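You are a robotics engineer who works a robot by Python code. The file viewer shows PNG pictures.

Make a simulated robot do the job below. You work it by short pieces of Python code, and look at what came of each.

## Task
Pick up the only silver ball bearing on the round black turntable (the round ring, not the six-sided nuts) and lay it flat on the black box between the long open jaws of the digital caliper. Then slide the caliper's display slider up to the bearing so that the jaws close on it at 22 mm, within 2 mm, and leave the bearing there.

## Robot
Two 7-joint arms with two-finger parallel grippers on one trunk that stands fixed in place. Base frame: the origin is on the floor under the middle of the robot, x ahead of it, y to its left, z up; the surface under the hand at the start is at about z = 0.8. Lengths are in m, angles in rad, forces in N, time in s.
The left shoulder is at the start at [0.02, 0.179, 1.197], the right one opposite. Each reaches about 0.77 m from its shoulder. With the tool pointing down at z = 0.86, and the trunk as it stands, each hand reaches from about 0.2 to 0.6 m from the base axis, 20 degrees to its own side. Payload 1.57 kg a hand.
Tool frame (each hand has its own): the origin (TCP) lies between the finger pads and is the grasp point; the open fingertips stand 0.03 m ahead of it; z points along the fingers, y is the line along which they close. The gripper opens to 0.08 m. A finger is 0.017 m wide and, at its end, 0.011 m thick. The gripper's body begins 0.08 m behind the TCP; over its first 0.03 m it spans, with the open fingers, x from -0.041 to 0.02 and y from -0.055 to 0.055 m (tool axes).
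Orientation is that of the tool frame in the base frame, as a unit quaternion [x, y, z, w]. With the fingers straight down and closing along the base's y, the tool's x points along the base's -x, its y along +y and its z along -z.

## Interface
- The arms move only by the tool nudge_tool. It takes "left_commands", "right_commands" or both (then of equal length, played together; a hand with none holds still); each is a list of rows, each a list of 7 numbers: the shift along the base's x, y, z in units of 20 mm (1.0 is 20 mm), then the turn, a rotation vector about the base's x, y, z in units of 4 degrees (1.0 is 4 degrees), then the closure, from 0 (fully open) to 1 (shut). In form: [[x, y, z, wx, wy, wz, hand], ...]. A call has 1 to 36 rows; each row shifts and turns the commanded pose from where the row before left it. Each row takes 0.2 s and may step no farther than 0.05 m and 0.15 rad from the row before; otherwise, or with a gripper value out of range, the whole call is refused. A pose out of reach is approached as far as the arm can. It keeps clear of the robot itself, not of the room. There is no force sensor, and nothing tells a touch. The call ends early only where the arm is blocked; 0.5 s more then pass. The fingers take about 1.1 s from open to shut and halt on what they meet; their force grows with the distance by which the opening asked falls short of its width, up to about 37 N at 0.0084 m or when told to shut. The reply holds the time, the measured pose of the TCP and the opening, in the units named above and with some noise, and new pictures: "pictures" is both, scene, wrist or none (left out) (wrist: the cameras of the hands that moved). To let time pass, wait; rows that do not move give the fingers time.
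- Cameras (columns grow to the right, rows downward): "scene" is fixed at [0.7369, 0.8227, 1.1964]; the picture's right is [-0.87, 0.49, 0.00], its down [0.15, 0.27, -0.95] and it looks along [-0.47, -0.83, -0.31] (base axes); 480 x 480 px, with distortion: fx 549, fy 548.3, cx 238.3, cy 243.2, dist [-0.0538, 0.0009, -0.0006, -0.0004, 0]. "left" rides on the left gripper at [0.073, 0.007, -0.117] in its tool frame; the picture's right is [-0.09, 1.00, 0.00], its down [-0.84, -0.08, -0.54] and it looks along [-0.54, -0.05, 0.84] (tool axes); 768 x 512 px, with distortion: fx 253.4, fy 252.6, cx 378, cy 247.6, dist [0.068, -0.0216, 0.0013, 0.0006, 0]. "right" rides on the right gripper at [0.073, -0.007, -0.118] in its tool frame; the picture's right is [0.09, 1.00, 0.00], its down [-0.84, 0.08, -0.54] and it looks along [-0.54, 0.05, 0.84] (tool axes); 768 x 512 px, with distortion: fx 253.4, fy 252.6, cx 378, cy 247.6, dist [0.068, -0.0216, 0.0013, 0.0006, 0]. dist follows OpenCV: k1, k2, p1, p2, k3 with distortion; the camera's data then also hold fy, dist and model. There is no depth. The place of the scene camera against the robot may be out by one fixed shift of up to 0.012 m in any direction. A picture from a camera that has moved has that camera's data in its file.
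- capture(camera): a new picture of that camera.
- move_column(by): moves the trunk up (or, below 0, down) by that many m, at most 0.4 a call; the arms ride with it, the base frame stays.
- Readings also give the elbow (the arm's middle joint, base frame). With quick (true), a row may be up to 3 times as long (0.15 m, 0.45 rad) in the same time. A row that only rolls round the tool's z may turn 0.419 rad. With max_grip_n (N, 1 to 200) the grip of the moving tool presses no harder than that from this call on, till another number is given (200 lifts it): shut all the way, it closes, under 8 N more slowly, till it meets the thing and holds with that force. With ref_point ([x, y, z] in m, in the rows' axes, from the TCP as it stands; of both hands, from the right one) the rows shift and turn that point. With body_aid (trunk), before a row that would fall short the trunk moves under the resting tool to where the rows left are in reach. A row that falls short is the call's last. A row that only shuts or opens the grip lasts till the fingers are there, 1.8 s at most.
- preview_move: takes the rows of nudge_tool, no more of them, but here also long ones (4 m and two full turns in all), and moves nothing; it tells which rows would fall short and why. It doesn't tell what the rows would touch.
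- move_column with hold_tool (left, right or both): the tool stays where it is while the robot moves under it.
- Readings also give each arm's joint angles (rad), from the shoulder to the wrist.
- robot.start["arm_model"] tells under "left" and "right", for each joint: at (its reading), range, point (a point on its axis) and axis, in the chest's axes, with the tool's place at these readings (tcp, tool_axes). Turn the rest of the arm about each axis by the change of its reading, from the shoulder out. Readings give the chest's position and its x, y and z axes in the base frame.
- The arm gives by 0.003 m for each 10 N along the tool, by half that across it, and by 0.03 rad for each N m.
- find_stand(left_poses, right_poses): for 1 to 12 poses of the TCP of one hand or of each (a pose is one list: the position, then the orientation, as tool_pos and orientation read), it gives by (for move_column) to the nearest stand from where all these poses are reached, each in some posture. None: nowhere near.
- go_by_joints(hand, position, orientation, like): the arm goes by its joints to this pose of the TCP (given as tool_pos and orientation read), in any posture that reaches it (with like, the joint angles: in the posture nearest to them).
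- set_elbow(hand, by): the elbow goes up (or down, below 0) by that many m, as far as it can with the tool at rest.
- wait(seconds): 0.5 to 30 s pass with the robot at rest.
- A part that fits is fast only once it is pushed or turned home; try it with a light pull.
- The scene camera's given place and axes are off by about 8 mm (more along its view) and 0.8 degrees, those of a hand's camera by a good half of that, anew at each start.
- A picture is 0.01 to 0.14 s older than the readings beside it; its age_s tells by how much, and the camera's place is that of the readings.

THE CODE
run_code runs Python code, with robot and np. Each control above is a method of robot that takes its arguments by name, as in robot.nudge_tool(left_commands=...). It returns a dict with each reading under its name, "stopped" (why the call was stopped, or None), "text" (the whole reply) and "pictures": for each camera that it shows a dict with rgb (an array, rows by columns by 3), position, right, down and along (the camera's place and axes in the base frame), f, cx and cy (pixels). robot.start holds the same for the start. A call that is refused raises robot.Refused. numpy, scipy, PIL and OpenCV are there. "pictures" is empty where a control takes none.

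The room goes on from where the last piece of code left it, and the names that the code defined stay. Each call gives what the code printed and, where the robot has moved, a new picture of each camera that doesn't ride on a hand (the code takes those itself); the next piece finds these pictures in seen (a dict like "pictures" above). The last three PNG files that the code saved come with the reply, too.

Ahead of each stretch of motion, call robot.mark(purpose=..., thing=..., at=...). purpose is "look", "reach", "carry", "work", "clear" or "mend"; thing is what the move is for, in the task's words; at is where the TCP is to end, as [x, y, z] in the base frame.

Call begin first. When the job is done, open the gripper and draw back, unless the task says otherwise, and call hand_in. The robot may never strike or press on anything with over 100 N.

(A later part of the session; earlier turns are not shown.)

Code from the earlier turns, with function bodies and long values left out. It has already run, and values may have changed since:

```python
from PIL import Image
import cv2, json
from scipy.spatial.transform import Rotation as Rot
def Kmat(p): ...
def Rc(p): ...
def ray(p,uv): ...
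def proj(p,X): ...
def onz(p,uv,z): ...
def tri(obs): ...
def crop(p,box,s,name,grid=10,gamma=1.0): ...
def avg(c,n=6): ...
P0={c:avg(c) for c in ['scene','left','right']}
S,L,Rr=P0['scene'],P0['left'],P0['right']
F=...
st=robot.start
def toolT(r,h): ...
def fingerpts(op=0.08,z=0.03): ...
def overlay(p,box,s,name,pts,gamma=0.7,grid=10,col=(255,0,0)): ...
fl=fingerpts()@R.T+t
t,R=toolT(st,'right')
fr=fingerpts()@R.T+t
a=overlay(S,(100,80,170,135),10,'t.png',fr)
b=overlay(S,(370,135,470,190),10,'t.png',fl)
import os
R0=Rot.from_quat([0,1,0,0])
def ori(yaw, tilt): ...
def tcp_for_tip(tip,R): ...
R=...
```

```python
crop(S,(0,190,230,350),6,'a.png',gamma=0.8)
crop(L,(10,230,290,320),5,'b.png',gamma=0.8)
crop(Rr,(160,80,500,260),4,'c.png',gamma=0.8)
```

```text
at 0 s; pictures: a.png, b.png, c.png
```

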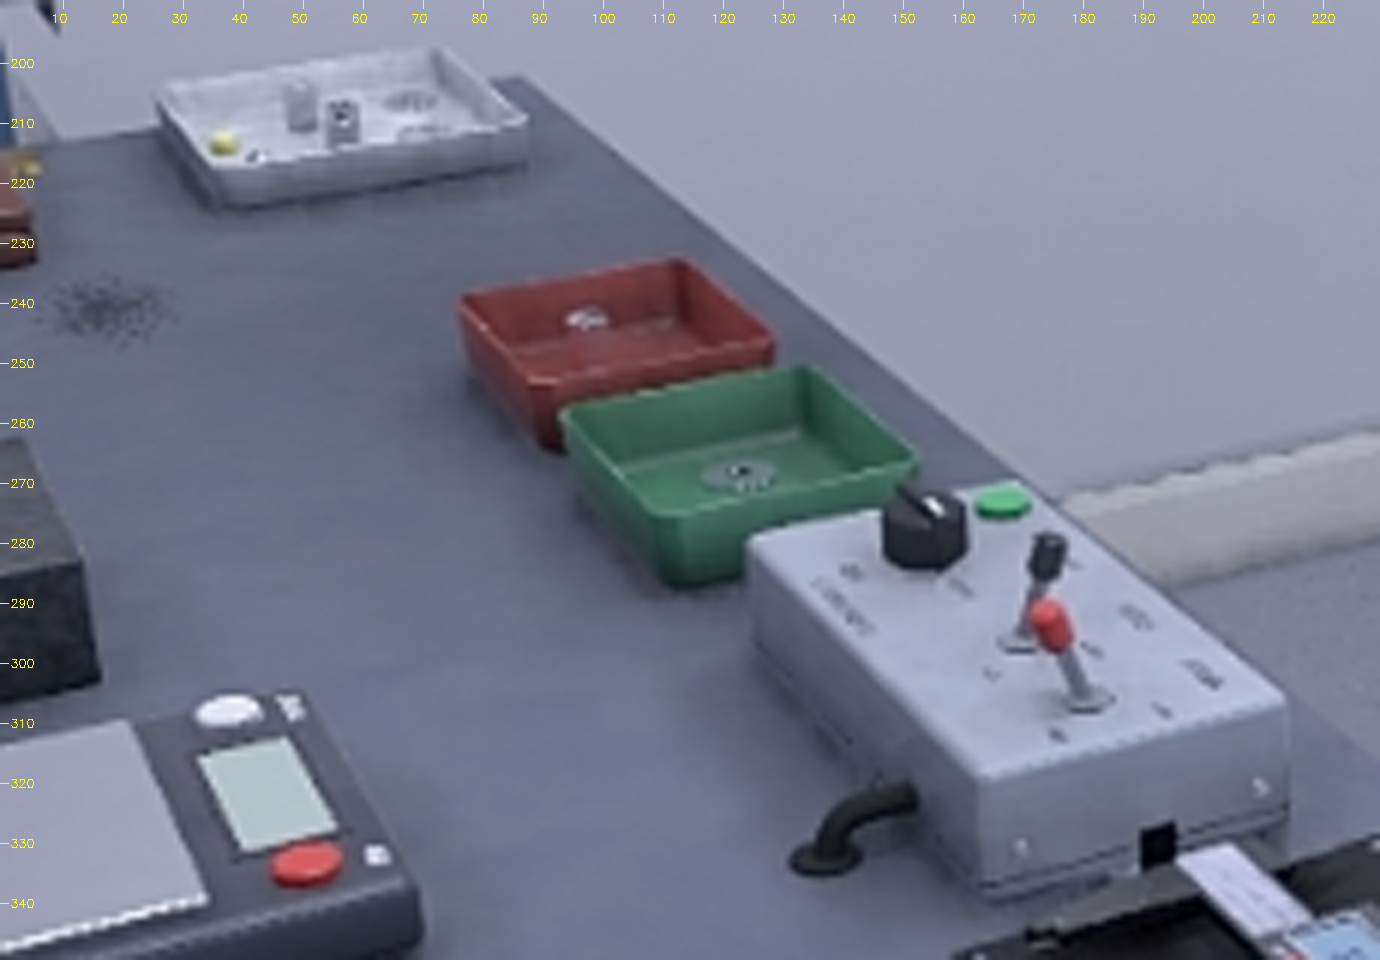

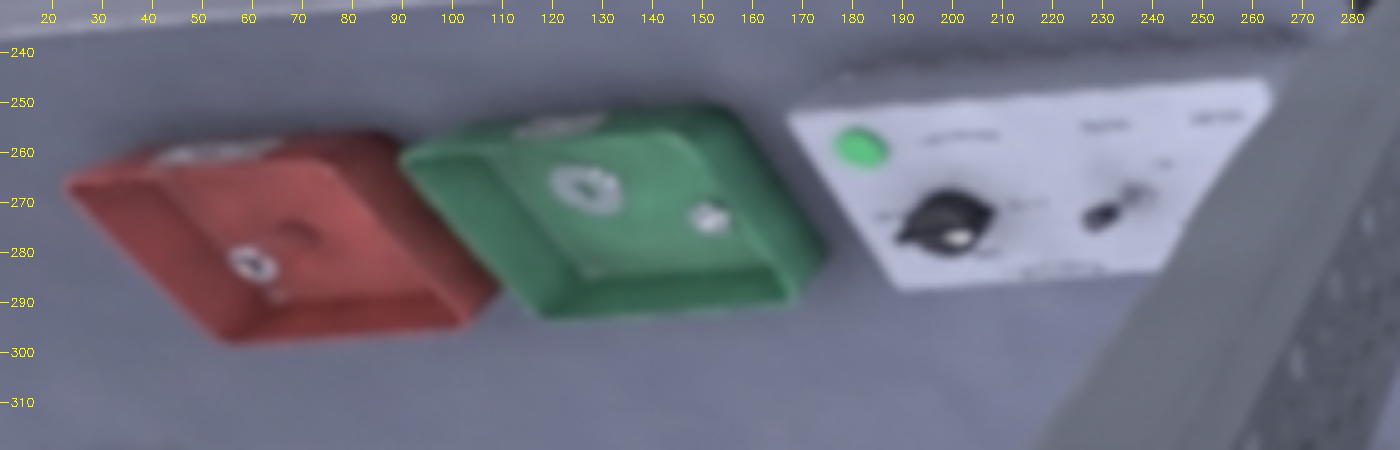

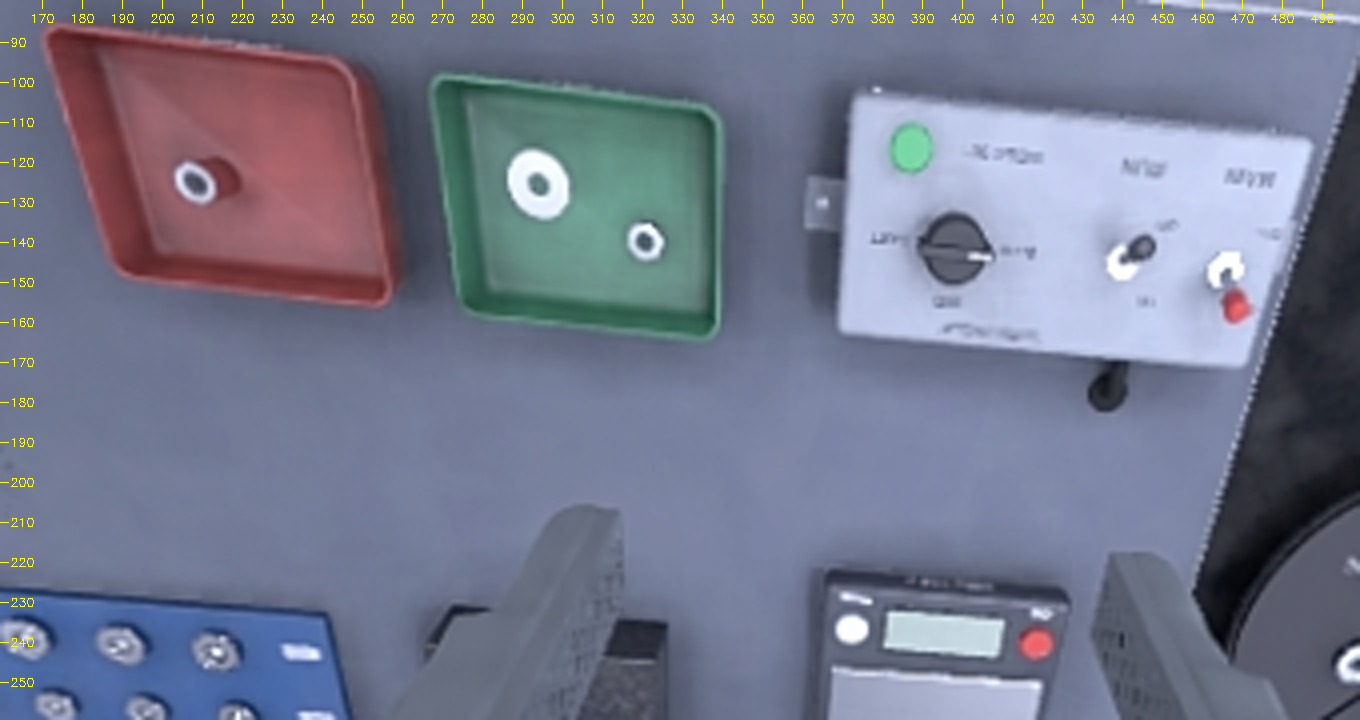

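```python
from scipy.optimize import least_squares
F.update({'green':[(166.5,273.2),(181.9,259.2),(387.3,116.5)],
'spacer':[(97.2,242.3),(60.3,282.4),(208.3,125.4)],
'washer':[(122.5,268.3),(126.8,267.5),(294.1,125.5)],
'blk':[(174,282),(229.7,272.8),(445,141.2)],
'redt':[(174.6,293.7),None,(468.5,156.2)],
'sw':[(37.6,307.7),None,(372.5,236.8)],
'sr':[(50.6,333),None,(418.5,240.5)],
'teal':[None,(469,324.7),(635.7,268.6)],
'stain':[(17,241),(42,326),(133,193)],
})
IM={'S0':(S,'scene'),'L0':(L,'left'),'R0':(Rr,'right')}
OBS=[] # (img, name, uv, sigma)
for k,v in F.items():
    for im,uv in zip(['S0','L0','R0'],v):
        if uv: OBS.append((im,k,np.array(uv,float),2.0 if k in('stain','fixtip','movtip','y1','nut') else 0.5))
KN=[] # known world points
tl,Rl=toolT(st,'left'); tr_,Rr_=toolT(st,'right')
def W(t,R,p): return t+R@np.array(p)
KN+=[('S0',W(tr_,Rr_,[0,-.0445,.03]),(120.5,113.3),0.8),('S0',W(tr_,Rr_,[0,.0445,.03]),(141,118.1),0.8),
     ('S0',W(tl,Rl,[0,-.0445,.03]),(388,157.3),1.0),('S0',W(tl,Rl,[0,.0445,.03]),(447.7,169.8),1.0)]
KN+=[('L0',W(tl,Rl,[.008,-.04,.03]),(313.3,208),1.),('L0',W(tl,Rl,[-.008,-.04,.03]),(319,230),1.),
     ('L0',W(tl,Rl,[.008,.04,.03]),(443,197),1.),('L0',W(tl,Rl,[-.008,.04,.03]),(441,220.5),1.)]
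KN+=[('R0',W(tr_,Rr_,[.008,-.04,.03]),(314.5,206.8),1.),('R0',W(tr_,Rr_,[-.008,-.04,.03]),(315.5,229),1.),
     ('R0',W(tr_,Rr_,[.008,.04,.03]),(437,217.8),1.),('R0',W(tr_,Rr_,[-.008,.04,.03]),(432.5,238.5),1.)]
CAL={c:np.zeros(6) for c in ['scene','left','right']}
def corr(p,c,cal=None):
    v=(cal or CAL)[c]; R=Rc(p); q=dict(p)
    q['position']=np.array(p['position'])+R@v[:3]
    R2=R@Rot.from_rotvec(v[3:]).as_matrix()
    q['right'],q['down'],q['along']=R2.T
    return q
PTS={}
SAMEZ=[['screwA','screwB','screwC','screwD'],['w1','w2'],['beam0','beam1'],['red','yel','blue'],['sw','sr']]
PE={}
def BA(verbose=True,posesig=(0.0004,0.001)):
    global CAL,PTS,PE
    cnt={}
    for o in OBS: cnt[o[1]]=cnt.get(o[1],0)+1
    names=[n for n in cnt if cnt[n]>=2]
    X0=[PTS[n] if n in PTS else tri([(corr(*IM[o[0]]),o[2]) for o in OBS if o[1]==n])[0] for n in names]
    cams=['scene','left','right']; ims=[k for k in IM if IM[k][1]!='scene']
    x0=np.concatenate([CAL[c] for c in cams]+[np.zeros(6*len(ims))]+X0)
    n0=18+6*len(ims)
    def unpack(x):
        cal={c:x[6*i:6*i+6] for i,c in enumerate(cams)}
        pe={k:x[18+6*i:24+6*i] for i,k in enumerate(ims)}
        return cal,pe,{n:x[n0+3*i:n0+3+3*i] for i,n in enumerate(names)}
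    def res(x,det=False):
        cal,pe,pts=unpack(x); r=[];d=[]
        for k,(p,c) in IM.items():
            q0=corr(p,c,cal)
            q=corr(p,c,{c:cal[c]+pe[k]}) if k in pe else q0
            ob=[o for o in OBS if o[0]==k and o[1] in pts]
            if ob:
                e=proj(q,[pts[o[1]] for o in ob])-np.array([o[2] for o in ob])
                r.append((e/np.array([o[3] for o in ob])[:,None]).ravel()); d+=[(k,o[1],np.round(ee,1)) for o,ee in zip(ob,e)]
            kn=[o for o in KN if o[0]==k]
            if kn:
                e=proj(q0,[o[1] for o in kn])-np.array([o[2] for o in kn])
                r.append((e/np.array([o[3] for o in kn])[:,None]).ravel()); d+=[(k,'known',np.round(ee,1)) for ee in e]
        r.append(cal['scene']/np.array([.01,.01,.012,.01,.01,.01]))
        for c in ['left','right']: r.append(cal[c]/np.array([.004,.004,.005,.007,.007,.007]))
        for k in pe: r.append(pe[k]/np.array([posesig[0]]*3+[posesig[1]]*3))
        for g in SAMEZ:
            z=np.array([pts[n][2] for n in g if n in pts])
            if len(z)>1: r.append((z-z.mean())/0.0003)
        if det: return d
        return np.concatenate(r)
    s=least_squares(res,x0,x_scale=0.01,loss='soft_l1',f_scale=2.)
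    CAL,PE,PTS=unpack(s.x)
    cov=np.linalg.inv(s.jac.T@s.jac); sd=np.sqrt(np.diag(cov))
    print('cost',s.cost,len(s.fun))
    for c in cams: print(c,np.round(CAL[c][:3]*1000,1),np.round(np.degrees(CAL[c][3:]),2))
    if verbose:
        for i,n in enumerate(names): print(n,np.round(PTS[n],4),np.round(sd[n0+3*i:n0+3+3*i]*1000,1))
    print([d for d in res(s.x,True) if np.abs(d[2]).max()>1.0])
BA()
```

```text
cost 13.408075491088223 209
scene [-5.  10.6 -0.6] [-0.77  0.37  0.56]
left [-0.8  3.4  2.3] [-0.35  0.14 -0.37]
right [ 3.2 -2.1 -7.8] [ 0.16  0.28 -0.  ]
bearing [0.6228 0.2642 0.8371] [1.5 1.1 1.4]
screwA [0.5427 0.3022 0.8702] [1.3 1.1 1.1]
screwB [0.4564 0.3024 0.8704] [1.2 0.8 1.1]
red [0.5063 0.3626 0.8875] [1.3 0.9 1.1]
yel [0.5063 0.3777 0.8876] [1.3 0.9 1.1]
blue [0.485  0.3775 0.8874] [1.3 0.9 1.1]
ttc [0.6147 0.2998 0.8303] [1.5 1.1 1.4]
w1 [0.629  0.3383 0.8315] [1.6 1.2 1.5]
w2 [0.6294 0.3667 0.8315] [1.6 1.2 1.5]
y1 [0.5508 0.2639 0.8381] [2.3 2.5 2.6]
beam0 [0.5009 0.3004 0.8789] [1.3 0.9 1. ]
beam1 [0.4878 0.3001 0.8788] [1.2 0.9 1. ]
fixtip [0.5362 0.3109 0.8778] [2.2 2.3 2.3]
movtip [0.5386 0.3474 0.8769] [2.2 2.3 2.2]
screwC [0.4568 0.5428 0.8702] [1.7 1.1 1.2]
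screwD [0.543  0.5421 0.8702] [1.9 1.5 1.2]
nut [0.68   0.2838 0.8367] [2.4 2.9 2.7]
green [0.4213 0.0235 0.8412] [1.2 1.  1.3]
spacer [ 0.4627 -0.2406  0.8268] [1.5 2.1 1.9]
washer [ 0.4516 -0.1199  0.8083] [1.4 1.5 1.6]
blk [0.4436 0.1088 0.8613] [1.1 0.9 1.1]
redt [0.4606 0.1484 0.8612] [1.2 1.  1.1]
sw [0.632  0.019  0.8268] [1.4 1.4 1.4]
sr [0.6324 0.1105 0.8267] [1.4 1.3 1.4]
teal [0.6559 0.555  0.8296] [2.5 2.1 2.3]
stain [ 0.5957 -0.4129  0.8039] [3.5 6.2 4.8]
[]
at 0 s; pictures: none, as the robot has not moved
```

```python
def cam(k):
    p,c=IM[k]
    return corr(p,c,{c:CAL[c]+PE.get(k,np.zeros(6))})
def ortho(q,z,xr,yr,res,name=None,gamma=0.6,grid=0.01):
    # picture: right = +y, down = +x
    xs=np.arange(xr[0],xr[1],res); ys=np.arange(yr[0],yr[1],res)
    Y,X=np.meshgrid(ys,xs); Pw=np.stack([X.ravel(),Y.ravel(),np.full(X.size,z)],1)
    Xc=(Pw-q['position'])@Rc(q); n=Xc[:,:2]/Xc[:,2:]; k1,k2,p1,p2,k3=q['dist']
    r2=(n**2).sum(1); f=1+k1*r2+k2*r2**2+k3*r2**3
    xd=n[:,0]*f+2*p1*n[:,0]*n[:,1]+p2*(r2+2*n[:,0]**2); yd=n[:,1]*f+p1*(r2+2*n[:,1]**2)+2*p2*n[:,0]*n[:,1]
    u=(xd*q['f']+q['cx']).reshape(X.shape).astype(np.float32); v=(yd*q['fy']+q['cy']).reshape(X.shape).astype(np.float32)
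    a=cv2.remap(np.ascontiguousarray(q['rgb']),u,v,cv2.INTER_CUBIC)
    a=(255*(a/255.)**gamma).astype(np.uint8)
    if grid:
        for y in np.arange(np.ceil(yr[0]/grid-1e-6)*grid,yr[1],grid):
            U=int(round((y-yr[0])/res)); cv2.line(a,(U,0),(U,8),(255,255,0),1); cv2.putText(a,'%d'%round(y*1000),(U-12,22),0,0.4,(255,255,0),1)
            for x in np.arange(np.ceil(xr[0]/grid-1e-6)*grid,xr[1],grid): cv2.circle(a,(U,int(round((x-xr[0])/res))),1,(255,255,0),-1)
        for x in np.arange(np.ceil(xr[0]/grid-1e-6)*grid,xr[1],grid):
            V=int(round((x-xr[0])/res)); cv2.line(a,(0,V),(8,V),(255,255,0),1); cv2.putText(a,'%d'%round(x*1000),(10,V+4),0,0.4,(255,255,0),1)
    if name: Image.fromarray(a).save(name)
    return a
Image.fromarray(np.hstack([ortho(cam(k),0.830,(0.52,0.71),(0.2,0.40),0.00025) for k in ['S0','R0']])).save('a.png')
Image.fromarray(np.vstack([ortho(cam(k),0.877,(0.45,0.555),(0.28,0.46),0.0002) for k in ['S0','R0']])).save('b.png')
crop(S,(150,320,270,400),12,'c.png',gamma=0.5)
```

```text
at 0 s; pictures: a.png, b.png, c.png
```

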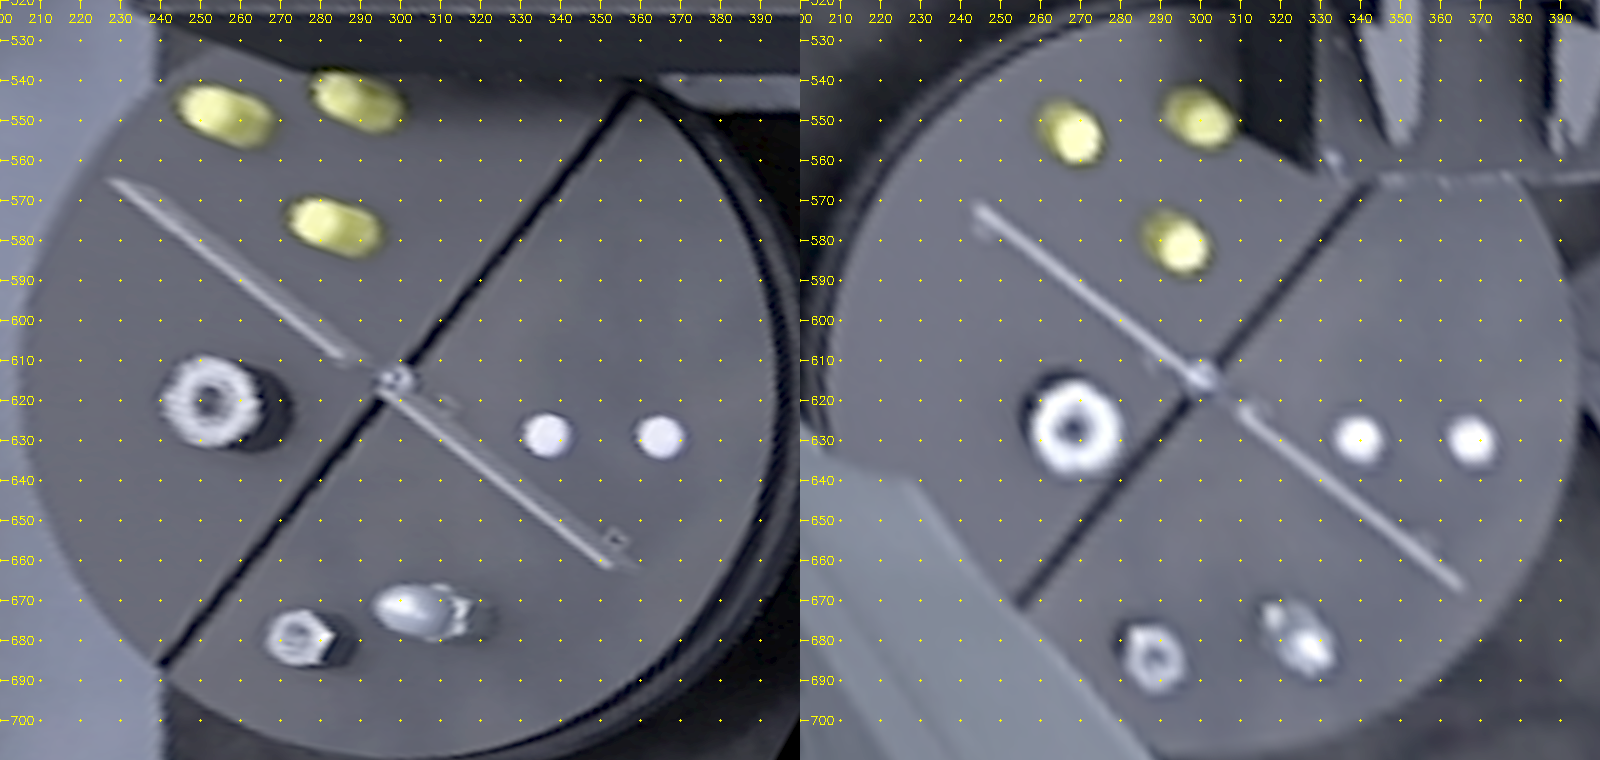

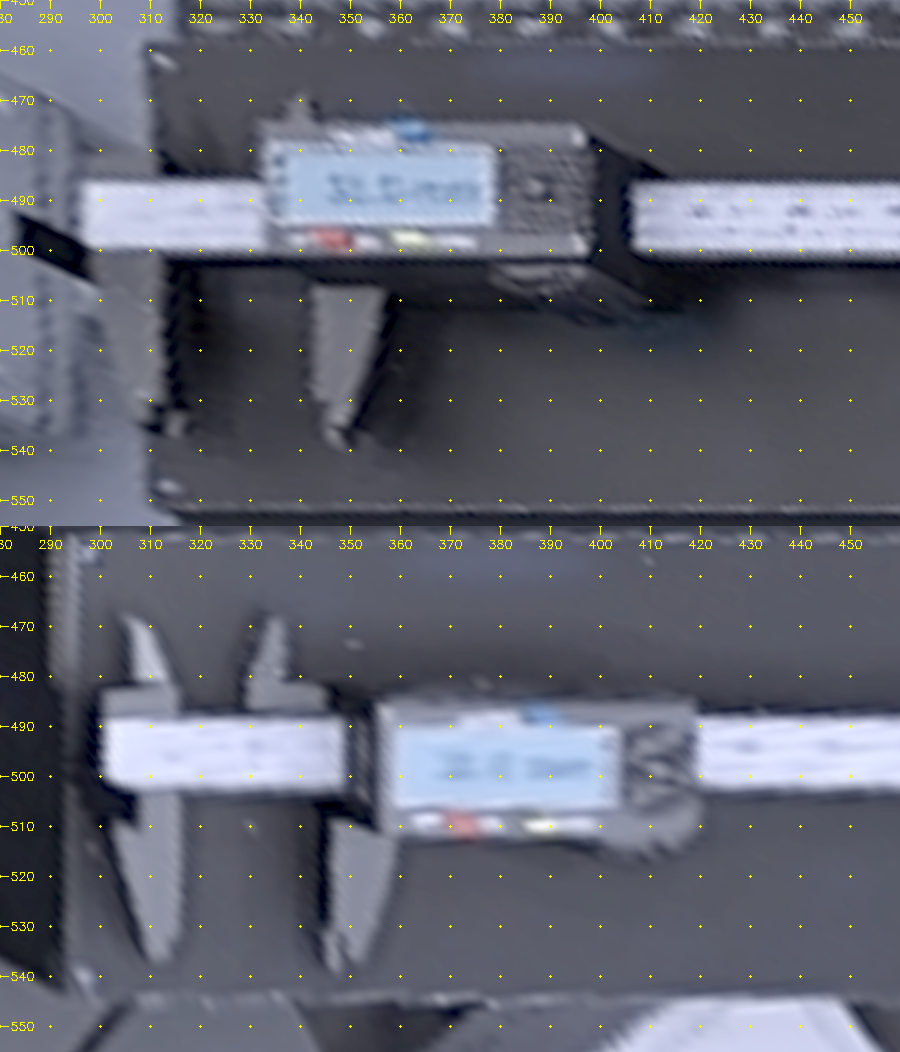

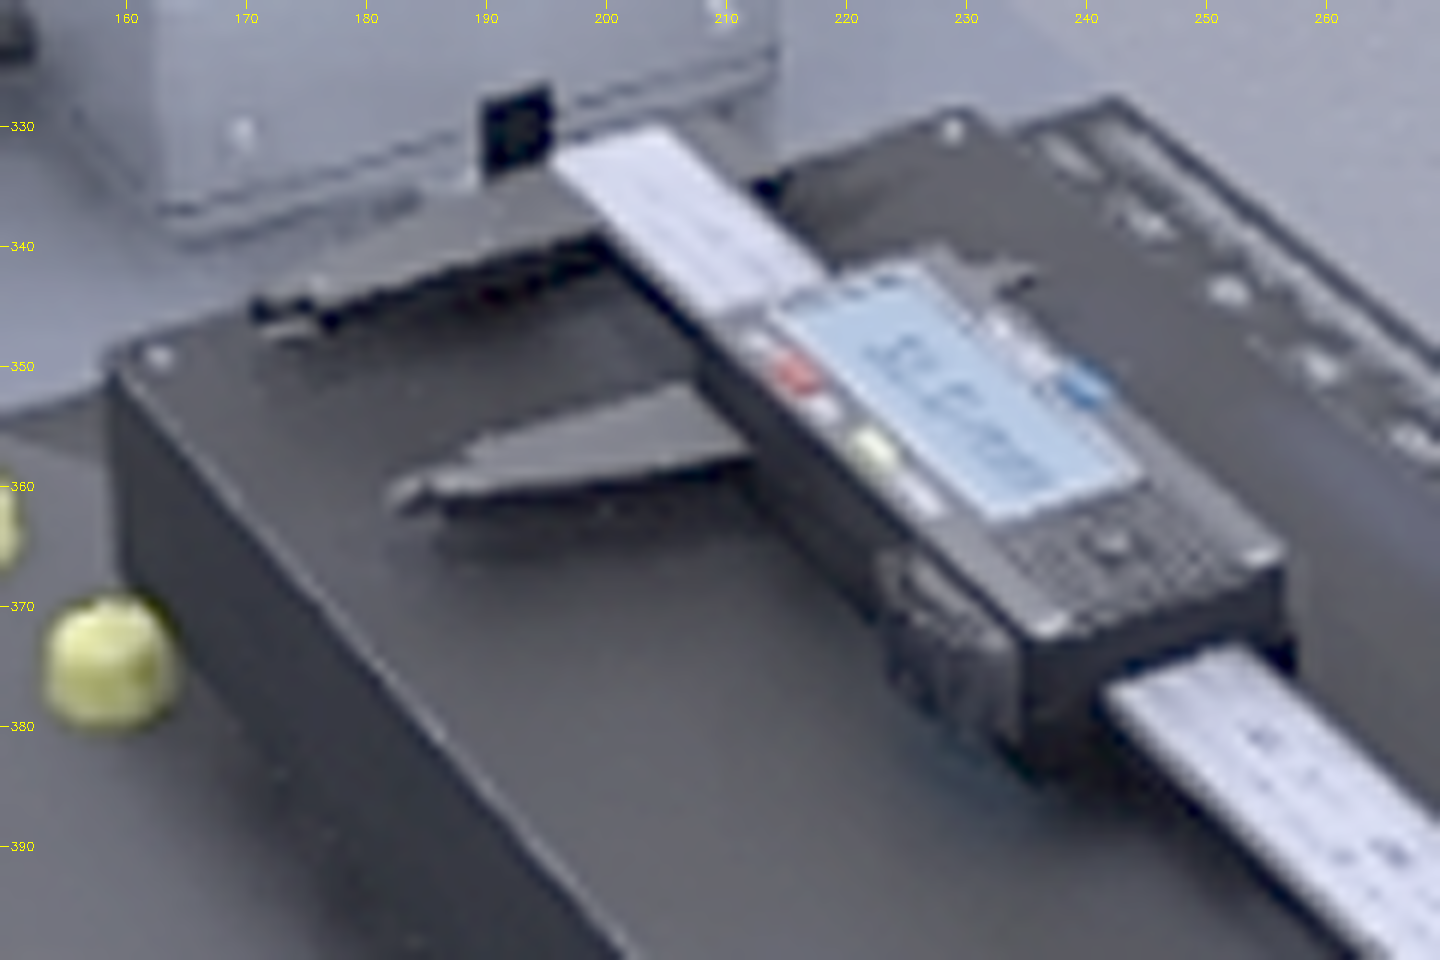

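```python
from scipy.interpolate import CubicSpline, PchipInterpolator
def rows_from(poses,grips):
    rows=[]
    for (p0,r0),(p1,r1),g in zip(poses[:-1],poses[1:],grips):
        rows.append(list((np.array(p1)-p0)/0.02)+list(np.degrees((r1*r0.inv()).as_rotvec())/4)+[float(g)])
    return [[float(x) for x in r] for r in rows]
def ease(n):
    t=np.linspace(0,1,n+1); return 0.5-0.5*np.cos(np.pi*t)
def clo(op): return 1-op/0.08
def line(a,b,n):
    w=(b[1]*a[1].inv()).as_rotvec()
    return [(np.array(a[0])+(np.array(b[0])-a[0])*s,Rot.from_rotvec(w*s)*a[1]) for s in ease(n)]
start=(np.array(st['left_tool_pos']),Rot.from_quat(st['left_orientation']))
for dz in [0.12]:
  for tilt in [16,18,20,22]:
    up=np.array([0,0,dz])
    Rg=ori(-8,tilt); Rp=ori(90,tilt)
    g=tcp_for_tip([0.627,0.2636,0.834],Rg)+up
    pl=tcp_for_tip([0.528,0.333,0.874],Rp)+up
    Rs=ori(90,0); sl=tcp_for_tip([0.495,0.423,0.882],Rs)+up
    way=[start,(g+[-.01,0,.04],Rg),(g,Rg),(g+[-.01,0,.07],Rg),(pl+[0,0,.03],Rp),(pl,Rp),(pl+[0,0,.03],Rp),(sl+[0,0,.02],Rs),(sl,Rs)]
    r=robot.preview_move(left_commands=rows_from(way,[0.5]*20))
    print(dz,tilt,r['text'])
```

```text
0.12 16 left hand would fall short: row 1, 2, 3, 4, 5 (row 1: joint 1, 2 at its end (1 is at the shoulder); short by 0.034 m and 0.017 rad; another posture of the arm reaches the last pose; with body_aid the robot looks for a place from which the rows are in reach)
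0.12 18 left hand would fall short: row 1, 2, 3, 4, 5, 6 (row 1: joint 1, 2 at its end (1 is at the shoulder); short by 0.025 m and 0.017 rad; another posture of the arm reaches the last pose; with body_aid the robot looks for a place from which the rows are in reach)
0.12 20 left hand would fall short: row 1, 2, 3, 4, 5, 6 (row 1: joint 1, 2 at its end (1 is at the shoulder); short by 0.017 m and 0.017 rad; another posture of the arm reaches the last pose; with body_aid the robot looks for a place from which the rows are in reach)
0.12 22 left hand would fall short: row 1, 2, 3, 4, 5, 6 (row 1: joint 1, 2 at its end (1 is at the shoulder); short by 0.008 m and 0.0 rad; another posture of the arm reaches the last pose; with body_aid the robot looks for a place from which the rows are in reach)
at 0 s; pictures: scene
```

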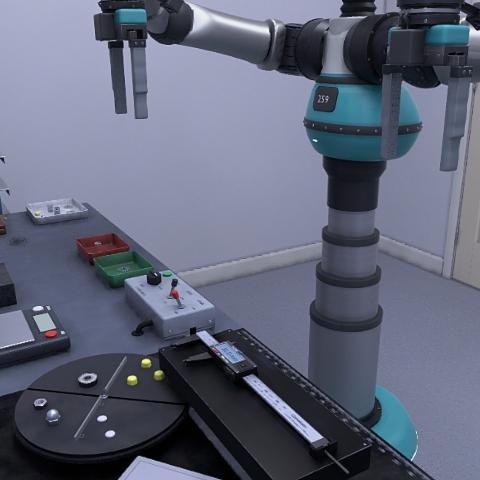

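```python
AM=st['arm_model']['left']
qa=np.array(AM['at']); lo,hi=np.array(AM['range']).T
AP=np.array(AM['point']); AX=np.array(AM['axis']); AX/=np.linalg.norm(AX,axis=1)[:,None]
TA=Rot.from_matrix(np.array(AM['tool_axes']).T).as_matrix()
def rod(a,t):
    K=np.array([[0,-a[2],a[1]],[a[2],0,-a[0]],[-a[1],a[0],0]]); return np.eye(3)+np.sin(t)*K+(1-np.cos(t))*K@K
def fk(q,allp=False):
    R=np.eye(3);t=np.zeros(3);pts=[]
    for i in range(7):
        pts.append(R@AP[i]+t)
        Ri=rod(AX[i],q[i]-qa[i]); t=t+R@(AP[i]-Ri@AP[i]); R=R@Ri
    if allp: return np.array(pts)
    return R@np.array(AM['tcp'])+t,R@TA
def ik(p,R,q0,chestz,m=0.02,w=1e-3):
    pt=np.array(p)-[0,0,chestz]; Rm=R.as_matrix()
    def f(q):
        a,b=fk(q); return np.concatenate([a-pt,0.2*Rot.from_matrix(b@Rm.T).as_rotvec(),w*(q-q0)])
    s=least_squares(f,np.clip(q0,lo+m+1e-6,hi-m-1e-6),bounds=(lo+m,hi-m))
    return s.x,np.linalg.norm(s.fun[:6])
rng=np.random.default_rng(0)
for cz in [1.197,1.15,1.10,1.05,1.0]:
  for tilt in [16,20,24,28]:
    Rg=ori(-8,tilt); g=tcp_for_tip([0.627,0.2636,0.834],Rg)
    sols=[ik(g,Rg,rng.uniform(lo,hi),cz,w=1e-4) for i in range(10)]
    sols.sort(key=lambda s:s[1])
    print(cz,tilt,round(sols[0][1],4),np.round(sols[0][0],2),sum(s[1]<0.001 for s in sols))
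```

```text
1.197 16 0.0017 [ 1.41  0.22 -2.52  0.2  -0.53  0.97  2.86] 0
1.197 20 0.0 [ 1.48 -0.07  2.16  0.6   1.37  0.89  2.4 ] 7
1.197 24 0.0 [ 0.92  0.15  0.11  0.79  0.14 -1.31 -0.34] 5
1.197 28 0.0 [ 1.48 -0.2   2.06  0.92 -1.34 -0.83 -1.1 ] 5
1.15 16 0.0 [ 1.62  0.31 -2.55  0.51 -0.61  0.93  2.97] 6
1.15 20 0.0 [ 1.1   0.39 -0.57  0.75  0.71 -1.36 -0.07] 8
1.15 24 0.0 [ 1.69 -0.12  2.36  0.9   1.31  0.79  2.2 ] 6
1.15 28 0.0 [ 1.75  0.54 -2.46  1.03 -1.04  0.53 -2.98] 7
1.1 16 0.0 [ 1.5  -0.13  1.57  0.62  1.78  1.29  2.48] 4
1.1 20 0.0 [ 1.63 -0.19  1.91  0.83 -1.58 -1.12 -0.82] 3
1.1 24 0.0 [ 1.67 -0.24  1.99  0.97  1.61  1.03  2.19] 6
1.1 28 0.0 [ 1.09 -0.17  0.77  1.09 -0.47 -1.51 -0.69] 7
1.05 16 0.0 [ 1.31  0.06  0.4   0.64 -0.28 -1.65 -0.41] 6
1.05 20 0.0 [ 1.76  0.55 -2.02  0.84  1.89 -1.08  0.1 ] 5
1.05 24 0.0 [ 1.74 -0.26  1.93  0.99 -1.55 -1.13 -0.92] 7
1.05 28 0.0 [ 1.59 -0.33  1.63  1.11  1.93  1.25  2.15] 8
1.0 16 0.0 [ 1.63  0.44 -1.34  0.57  1.39 -1.47 -0.02] 4
1.0 20 0.0 [ 1.77  0.56 -1.81  0.8   1.75 -1.25  0.1 ] 5
1.0 24 0.0 [ 1.59  0.65 -1.39  0.97 -1.74  1.33 -2.96] 9
1.0 28 0.0 [ 1.24 -0.12  0.64  1.1   2.69  1.72  2.52] 8
at 0 s; pictures: none, as the robot has not moved
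```

```python
q_start=np.array(st['left_joint angles'])
for tilt in [16,17,18,19,20]:
    Rg=ori(-8,tilt); Rp=ori(90,tilt)
    g=tcp_for_tip([0.627,0.2636,0.834],Rg); pl=tcp_for_tip([0.528,0.333,0.874],Rp)
    Rs=ori(90,0); sl=tcp_for_tip([0.495,0.423,0.882],Rs)
    print(tilt,robot.find_stand(left_poses=[list(p)+list(R.as_quat()) for p,R in [(g,Rg),(pl,Rp),(sl,Rs)]])['text'])
tilt=19
Rg=ori(-8,tilt); Rp=ori(90,tilt)
g=tcp_for_tip([0.627,0.2636,0.834],Rg); pl=tcp_for_tip([0.528,0.333,0.874],Rp)
hov=g-Rg.apply([0,0,0.04])
for like in [[1.5,0.5,-1.4,0.9,1.5,-1.35,0.1],[1.2,0.5,-0.9,0.9,1.0,-1.5,0.1],[0.9,0.4,-0.5,0.9,0.6,-1.6,0.]]:
    q,e=ik(hov,Rg,np.array(like),1.097); print('hover',np.round(q,2),e, np.round(fk(q,True)[3]+[0,0,1.097],3))
    for s in np.linspace(0,1,9):
        qq=q_start+(q-q_start)*s; p,R=fk(qq); print('   ',np.round(p+[0,0,1.197],3),np.round(R[:,2],2),np.round(fk(qq,True)[3]+[0,0,1.197],2))
    for nm,p,R in [('g',g,Rg),('lift',g+[-.02,0,.07],Rg),('pl+',pl+[0,0,.03],Rp),('pl',pl,Rp),('sl',sl,Rs)]:
        q,e=ik(p,R,q,1.097); print(nm,np.round(q,2),round(e,5))
```

```text
16 by: None
17 by: None
18 by: None
19 by: None
20 by: None
hover [ 1.51  0.63 -1.43  0.93  1.41 -1.3   0.16] 2.312322053069813e-06 [0.272 0.328 1.086]
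    [0.253 0.387 1.099] [-0.  0. -1.] [0.03 0.47 1.19]
    [0.271 0.406 1.066] [ 0.05 -0.17 -0.98] [0.02 0.47 1.16]
    [0.3   0.409 1.023] [ 0.11 -0.32 -0.94] [0.03 0.46 1.12]
    [0.341 0.39  0.98 ] [ 0.14 -0.44 -0.89] [0.06 0.45 1.09]
    [0.391 0.353 0.946] [ 0.14 -0.5  -0.85] [0.1  0.43 1.07]
    [0.444 0.308 0.926] [ 0.13 -0.51 -0.85] [0.15 0.41 1.07]
    [0.497 0.269 0.925] [ 0.13 -0.44 -0.89] [0.2  0.38 1.09]
    [0.55  0.252 0.946] [ 0.19 -0.28 -0.94] [0.24 0.36 1.13]
    [0.604 0.267 1.   ] [ 0.32 -0.05 -0.95] [0.27 0.33 1.19]
g [ 1.45  0.55 -1.43  0.78  1.41 -1.22  0.09] 0.0
lift [ 1.57  0.66 -1.42  0.99  1.42 -1.37  0.19] 0.0
pl+ [ 1.59  0.64 -1.47  1.04  1.21 -1.8   1.91] 1e-05
pl [ 1.53  0.65 -1.48  1.05  1.2  -1.74  1.93] 0.0
sl [ 1.52  0.87 -1.33  0.84  1.41 -1.7   1.53] 1e-05
hover [ 1.29  0.54 -0.87  0.93  1.   -1.51  0.08] 3.2334499878519034e-07 [0.275 0.312 1.041]
    [0.253 0.387 1.099] [-0.  0. -1.] [0.03 0.47 1.19]
    [0.27  0.422 1.073] [ 0.08 -0.12 -0.99] [0.01 0.47 1.16]
    [0.294 0.441 1.035] [ 0.16 -0.22 -0.96] [0.02 0.46 1.12]
    [0.33  0.44  0.991] [ 0.2  -0.31 -0.93] [0.04 0.45 1.08]
    [0.378 0.416 0.952] [ 0.22 -0.37 -0.9 ] [0.08 0.43 1.06]
    [0.435 0.376 0.929] [ 0.21 -0.39 -0.89] [0.13 0.4  1.05]
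    [0.495 0.33  0.927] [ 0.21 -0.35 -0.91] [0.19 0.38 1.06]
    [0.552 0.29  0.95 ] [ 0.24 -0.23 -0.94] [0.24 0.35 1.09]
    [0.604 0.267 1.   ] [ 0.32 -0.05 -0.95] [0.27 0.31 1.14]
g [ 1.26  0.48 -0.88  0.78  0.98 -1.4   0.02] 0.0
lift [ 1.33  0.56 -0.86  0.99  1.02 -1.59  0.11] 0.0
pl+ [ 1.35  0.57 -0.94  1.04  0.79 -1.99  1.78] 2e-05
pl [ 1.29  0.57 -0.94  1.05  0.78 -1.93  1.8 ] 0.0
sl [ 1.3   0.78 -0.76  0.84  1.   -1.87  1.46] 0.0
hover [ 1.16  0.4  -0.44  0.93  0.64 -1.65 -0.05] 1.553036054031132e-06 [0.28  0.283 1.013]
    [0.253 0.387 1.099] [-0.  0. -1.] [0.03 0.47 1.19]
    [0.268 0.435 1.079] [ 0.11 -0.08 -0.99] [0.01 0.47 1.15]
    [0.287 0.467 1.043] [ 0.2  -0.15 -0.97] [0.01 0.46 1.11]
    [0.317 0.477 0.996] [ 0.26 -0.22 -0.94] [0.04 0.44 1.07]
    [0.364 0.461 0.952] [ 0.28 -0.28 -0.92] [0.08 0.42 1.04]
    [0.423 0.422 0.924] [ 0.27 -0.31 -0.91] [0.13 0.39 1.03]
    [0.488 0.37  0.921] [ 0.26 -0.29 -0.92] [0.18 0.36 1.04]
    [0.55  0.314 0.946] [ 0.26 -0.2  -0.94] [0.24 0.32 1.07]
    [0.604 0.267 1.   ] [ 0.32 -0.05 -0.95] [0.28 0.28 1.11]
g [ 1.16  0.36 -0.46  0.78  0.62 -1.52 -0.09] 0.0
lift [ 1.2   0.42 -0.43  0.99  0.65 -1.74 -0.02] 0.0
pl+ [ 1.18 -0.04  0.39  1.04 -0.79 -1.99  1.04] 2e-05
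pl [ 1.12 -0.05  0.4   1.05 -0.77 -1.94  1.06] 0.0
sl [ 1.26  0.25  0.65  0.84 -0.6  -1.99  0.85] 0.0
at 0 s; pictures: scene
```

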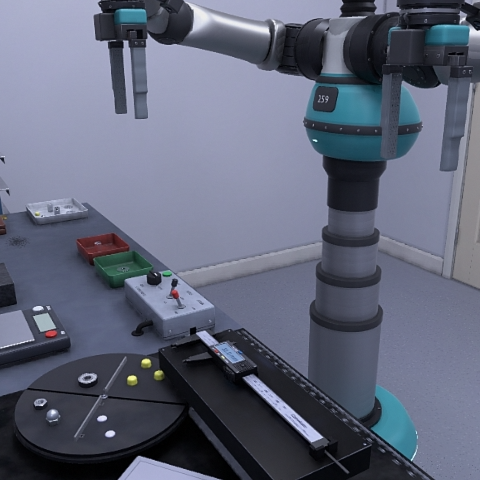

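```python
def fs(*ps): return robot.find_stand(left_poses=[[float(x) for x in list(p)+list(R.as_quat())] for p,R in ps])['text']
for tilt in [18,20,21,22,23,24,26]:
    Rg=ori(-8,tilt); Rp=ori(90,tilt)
    g=tcp_for_tip([0.627,0.2636,0.834],Rg); pl=tcp_for_tip([0.528,0.333,0.874],Rp)
    w=g-Rg.apply([0,0,0.21])
    print(tilt,fs((g,Rg)),fs((pl,Rp)),np.round(np.linalg.norm(w-[0.02,0.179,1.097]),4),np.round(ik(g,Rg,np.array([1.5,0.5,-1.4,0.9,1.5,-1.35,0.1]),1.097)[0],2))
for t in [0,5,10]:
    Rs=ori(90,t); sl=tcp_for_tip([0.495,0.423,0.882],Rs); print('slider',t,fs((sl,Rs)))
```

```text
18 by: None by: -0.1 0.543 [ 1.46  0.53 -1.44  0.74  1.43 -1.24  0.07]
20 by: None by: -0.1 0.5357 [ 1.45  0.57 -1.43  0.83  1.41 -1.2   0.12]
21 by: -0.1 by: -0.1 0.5321 [ 1.44  0.6  -1.43  0.87  1.4  -1.19  0.14]
22 by: -0.1 by: -0.1 0.5285 [ 1.43  0.62 -1.43  0.91  1.39 -1.17  0.16]
23 by: -0.1 by: -0.1 0.525 [ 1.43  0.63 -1.43  0.94  1.38 -1.15  0.18]
24 by: -0.1 by: -0.1 0.5215 [ 1.42  0.65 -1.43  0.97  1.36 -1.13  0.19]
26 by: -0.1 by: -0.1 0.5147 [ 1.41  0.69 -1.42  1.04  1.34 -1.1   0.23]
slider 0 by: -0.1
slider 5 by: -0.1
slider 10 by: -0.1
at 0 s; pictures: scene
```

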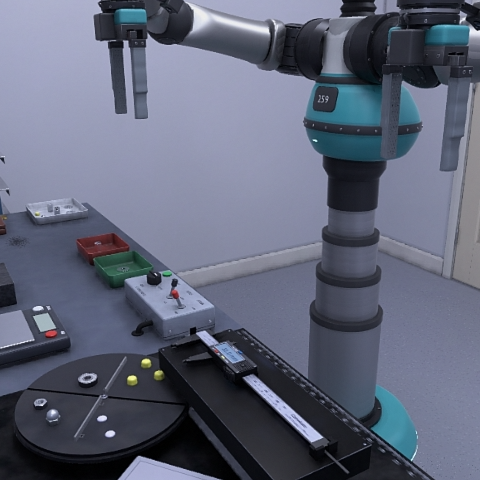

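```python
TILT=22
Rg=ori(-8,TILT); Rp=ori(90,TILT)
g=tcp_for_tip([0.627,0.2636,0.834],Rg)
for A in [np.array([0.565,0.275,1.08]),np.array([0.55,0.28,1.09])]:
    q,e=ik(A,Rg,np.array([1.55,0.65,-1.45,1.0,1.4,-1.4,0.15]),1.197); print('A',np.round(q,2),e,fs((A,Rg)))
    for s in np.linspace(0,1,9):
        qq=q_start+(q-q_start)*s; p,R=fk(qq); print('   ',np.round(p+[0,0,1.197],3),np.round(R[:,2],2),np.round(fk(qq,True)[3]+[0,0,1.197],2))
```

```text
A [ 1.63  0.82 -1.38  1.26  1.42 -1.43  0.3 ] 4.166334035164032e-06 by: 0.1
    [0.253 0.387 1.099] [-0.  0. -1.] [0.03 0.47 1.19]
    [0.271 0.399 1.075] [ 0.05 -0.13 -0.99] [0.02 0.47 1.16]
    [0.299 0.398 1.047] [ 0.11 -0.25 -0.96] [0.03 0.46 1.13]
    [0.337 0.382 1.021] [ 0.15 -0.34 -0.93] [0.06 0.46 1.11]
    [0.383 0.353 1.004] [ 0.17 -0.4  -0.9 ] [0.1  0.44 1.1 ]
    [0.432 0.317 1.   ] [ 0.18 -0.41 -0.89] [0.14 0.43 1.1 ]
    [0.479 0.285 1.009] [ 0.21 -0.36 -0.91] [0.18 0.41 1.12]
    [0.524 0.268 1.034] [ 0.27 -0.24 -0.93] [0.22 0.39 1.16]
    [0.565 0.275 1.08 ] [ 0.37 -0.05 -0.93] [0.24 0.37 1.21]
A [ 1.64  0.87 -1.37  1.34  1.44 -1.46  0.32] 4.920338077106179e-06 by: 0.1
    [0.253 0.387 1.099] [-0.  0. -1.] [0.03 0.47 1.19]
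    [0.271 0.398 1.077] [ 0.05 -0.12 -0.99] [0.02 0.47 1.17]
    [0.298 0.396 1.052] [ 0.1  -0.23 -0.97] [0.03 0.47 1.14]
    [0.334 0.38  1.03 ] [ 0.14 -0.32 -0.94] [0.06 0.46 1.12]
    [0.378 0.353 1.015] [ 0.17 -0.38 -0.91] [0.09 0.45 1.1 ]
    [0.425 0.32  1.013] [ 0.19 -0.38 -0.9 ] [0.13 0.43 1.11]
    [0.47  0.29  1.023] [ 0.22 -0.33 -0.92] [0.17 0.42 1.13]
    [0.512 0.274 1.048] [ 0.27 -0.22 -0.94] [0.21 0.4  1.17]
    [0.55 0.28 1.09] [ 0.37 -0.05 -0.93] [0.23 0.38 1.22]
at 0 s; pictures: scene
```

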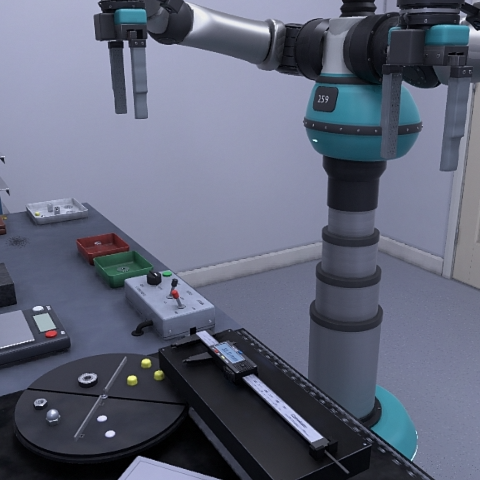

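```python
A=np.array([0.555,0.278,1.065])
q,e=ik(A,Rg,np.array([1.6,0.8,-1.42,1.2,1.4,-1.4,0.25]),1.197)
robot.mark(purpose='reach',thing='silver ball bearing',at=[float(x) for x in g])
try:
    r=robot.go_by_joints(hand='left',position=[float(x) for x in A],orientation=[float(x) for x in Rg.as_quat()],like=[float(x) for x in q])
    print(r['text'])
    LA=avg('left'); IM['LA']=(LA,'left')
    Image.fromarray(LA['rgb']).resize((1536,1024),Image.LANCZOS).save('a.png')
except robot.Refused as ex: print('refused',ex)
```

```text
clock: 5.0
left_tool_pos: [0.5541, 0.2788, 1.066]
left_orientation: [0.07, 0.979, -0.015, 0.188]
left_opening: 0.0801
left_joint angles: [1.567, 0.864, -1.353, 1.337, 1.4, -1.417, 0.319]
left_elbow: [0.2284, 0.3827, 1.2073]
right_tool_pos: [0.4607, 0.0105, 1.133]
right_orientation: [0.0, 1.0, 0.0, -0.001]
right_opening: 0.0801
right_joint angles: [1.74, 0.145, -1.318, 1.15, -1.527, 1.892, -2.108]
right_elbow: [0.3078, -0.1913, 1.2579]
trunk travel left (down, up): [-0.25, 0.32]
chest position: [-0.0005, -0.0005, 1.2011]
chest axes: [[1.0, 0.0, 0.0002], [0.0, 1.0, 0.0002], [-0.0002, -0.0002, 1.0]]
at 5 s; pictures: scene, a.png
```

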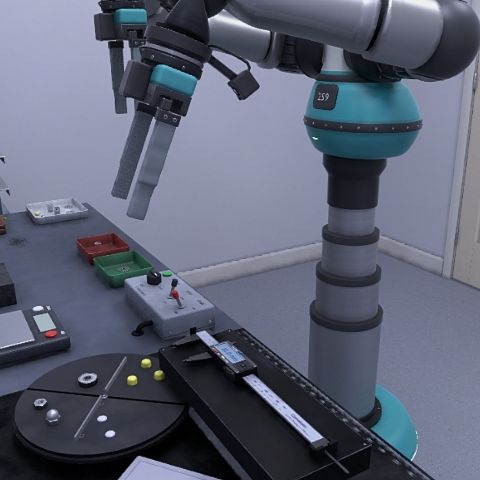

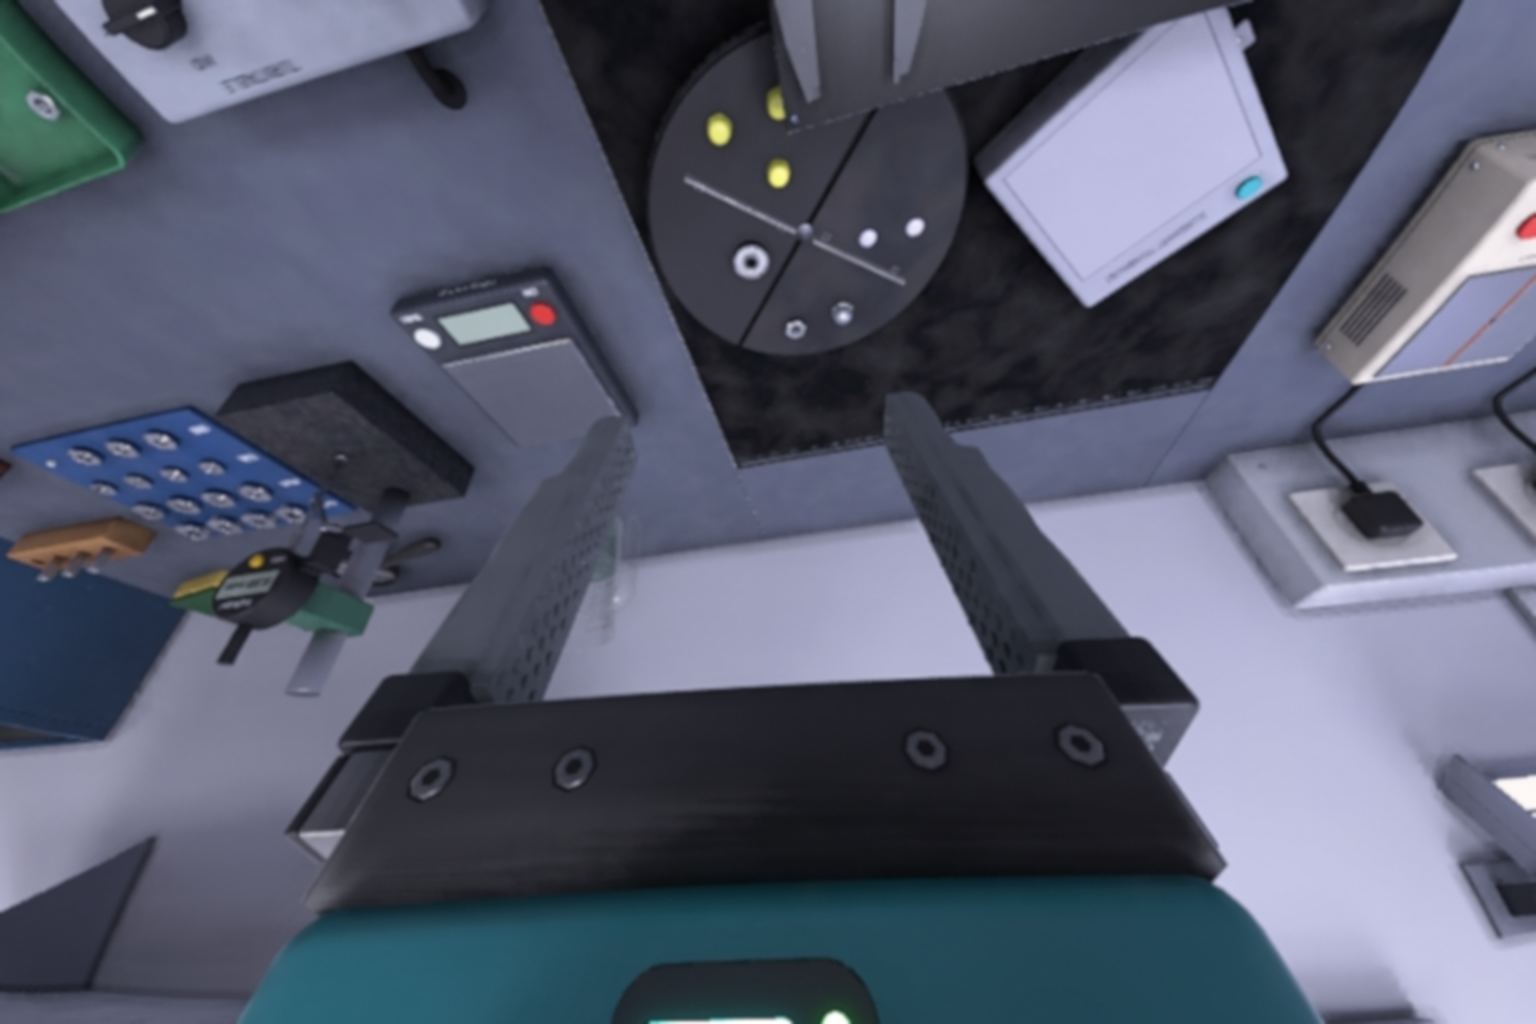

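```python
def rd(n=8):
    rs=[robot.capture(camera='left') for i in range(n)]
    return rs
x=robot.capture(camera='left'); print(x.keys())
SA=avg('scene'); stA=r
r=robot.move_column(by=-0.1); print(r['text']); stB=r
LB=avg('left'); IM['LB']=(LB,'left'); SB=avg('scene'); RB=avg('right')
Image.fromarray(LB['rgb']).resize((1536,1024),Image.LANCZOS).save('a.png')
crop(LA,(320,0,490,190),7,'b.png',gamma=0.7)
crop(LB,(300,0,530,250),5,'c.png',gamma=0.7)
```

```text
dict_keys(['stopped', 'text', 'taken', 'pictures'])
clock: 6.7
left_tool_pos: [0.5555, 0.2779, 0.9669]
left_orientation: [0.07, 0.979, -0.015, 0.189]
left_opening: 0.0801
left_joint angles: [1.599, 0.866, -1.382, 1.335, 1.421, -1.415, 0.321]
left_elbow: [0.2294, 0.3824, 1.1061]
right_tool_pos: [0.4607, 0.0098, 1.035]
right_orientation: [0.0, 1.0, 0.0, -0.001]
right_opening: 0.0801
right_joint angles: [1.756, 0.141, -1.316, 1.136, -1.517, 1.899, -2.115]
right_elbow: [0.3063, -0.1915, 1.1548]
trunk travel left (down, up): [-0.15, 0.42]
chest position: [0.0, 0.001, 1.0937]
chest axes: [[1.0, 0.0, 0.0002], [0.0, 1.0, 0.0], [-0.0002, 0.0, 1.0]]
at 7 s; pictures: scene, a.png, b.png, c.png
```

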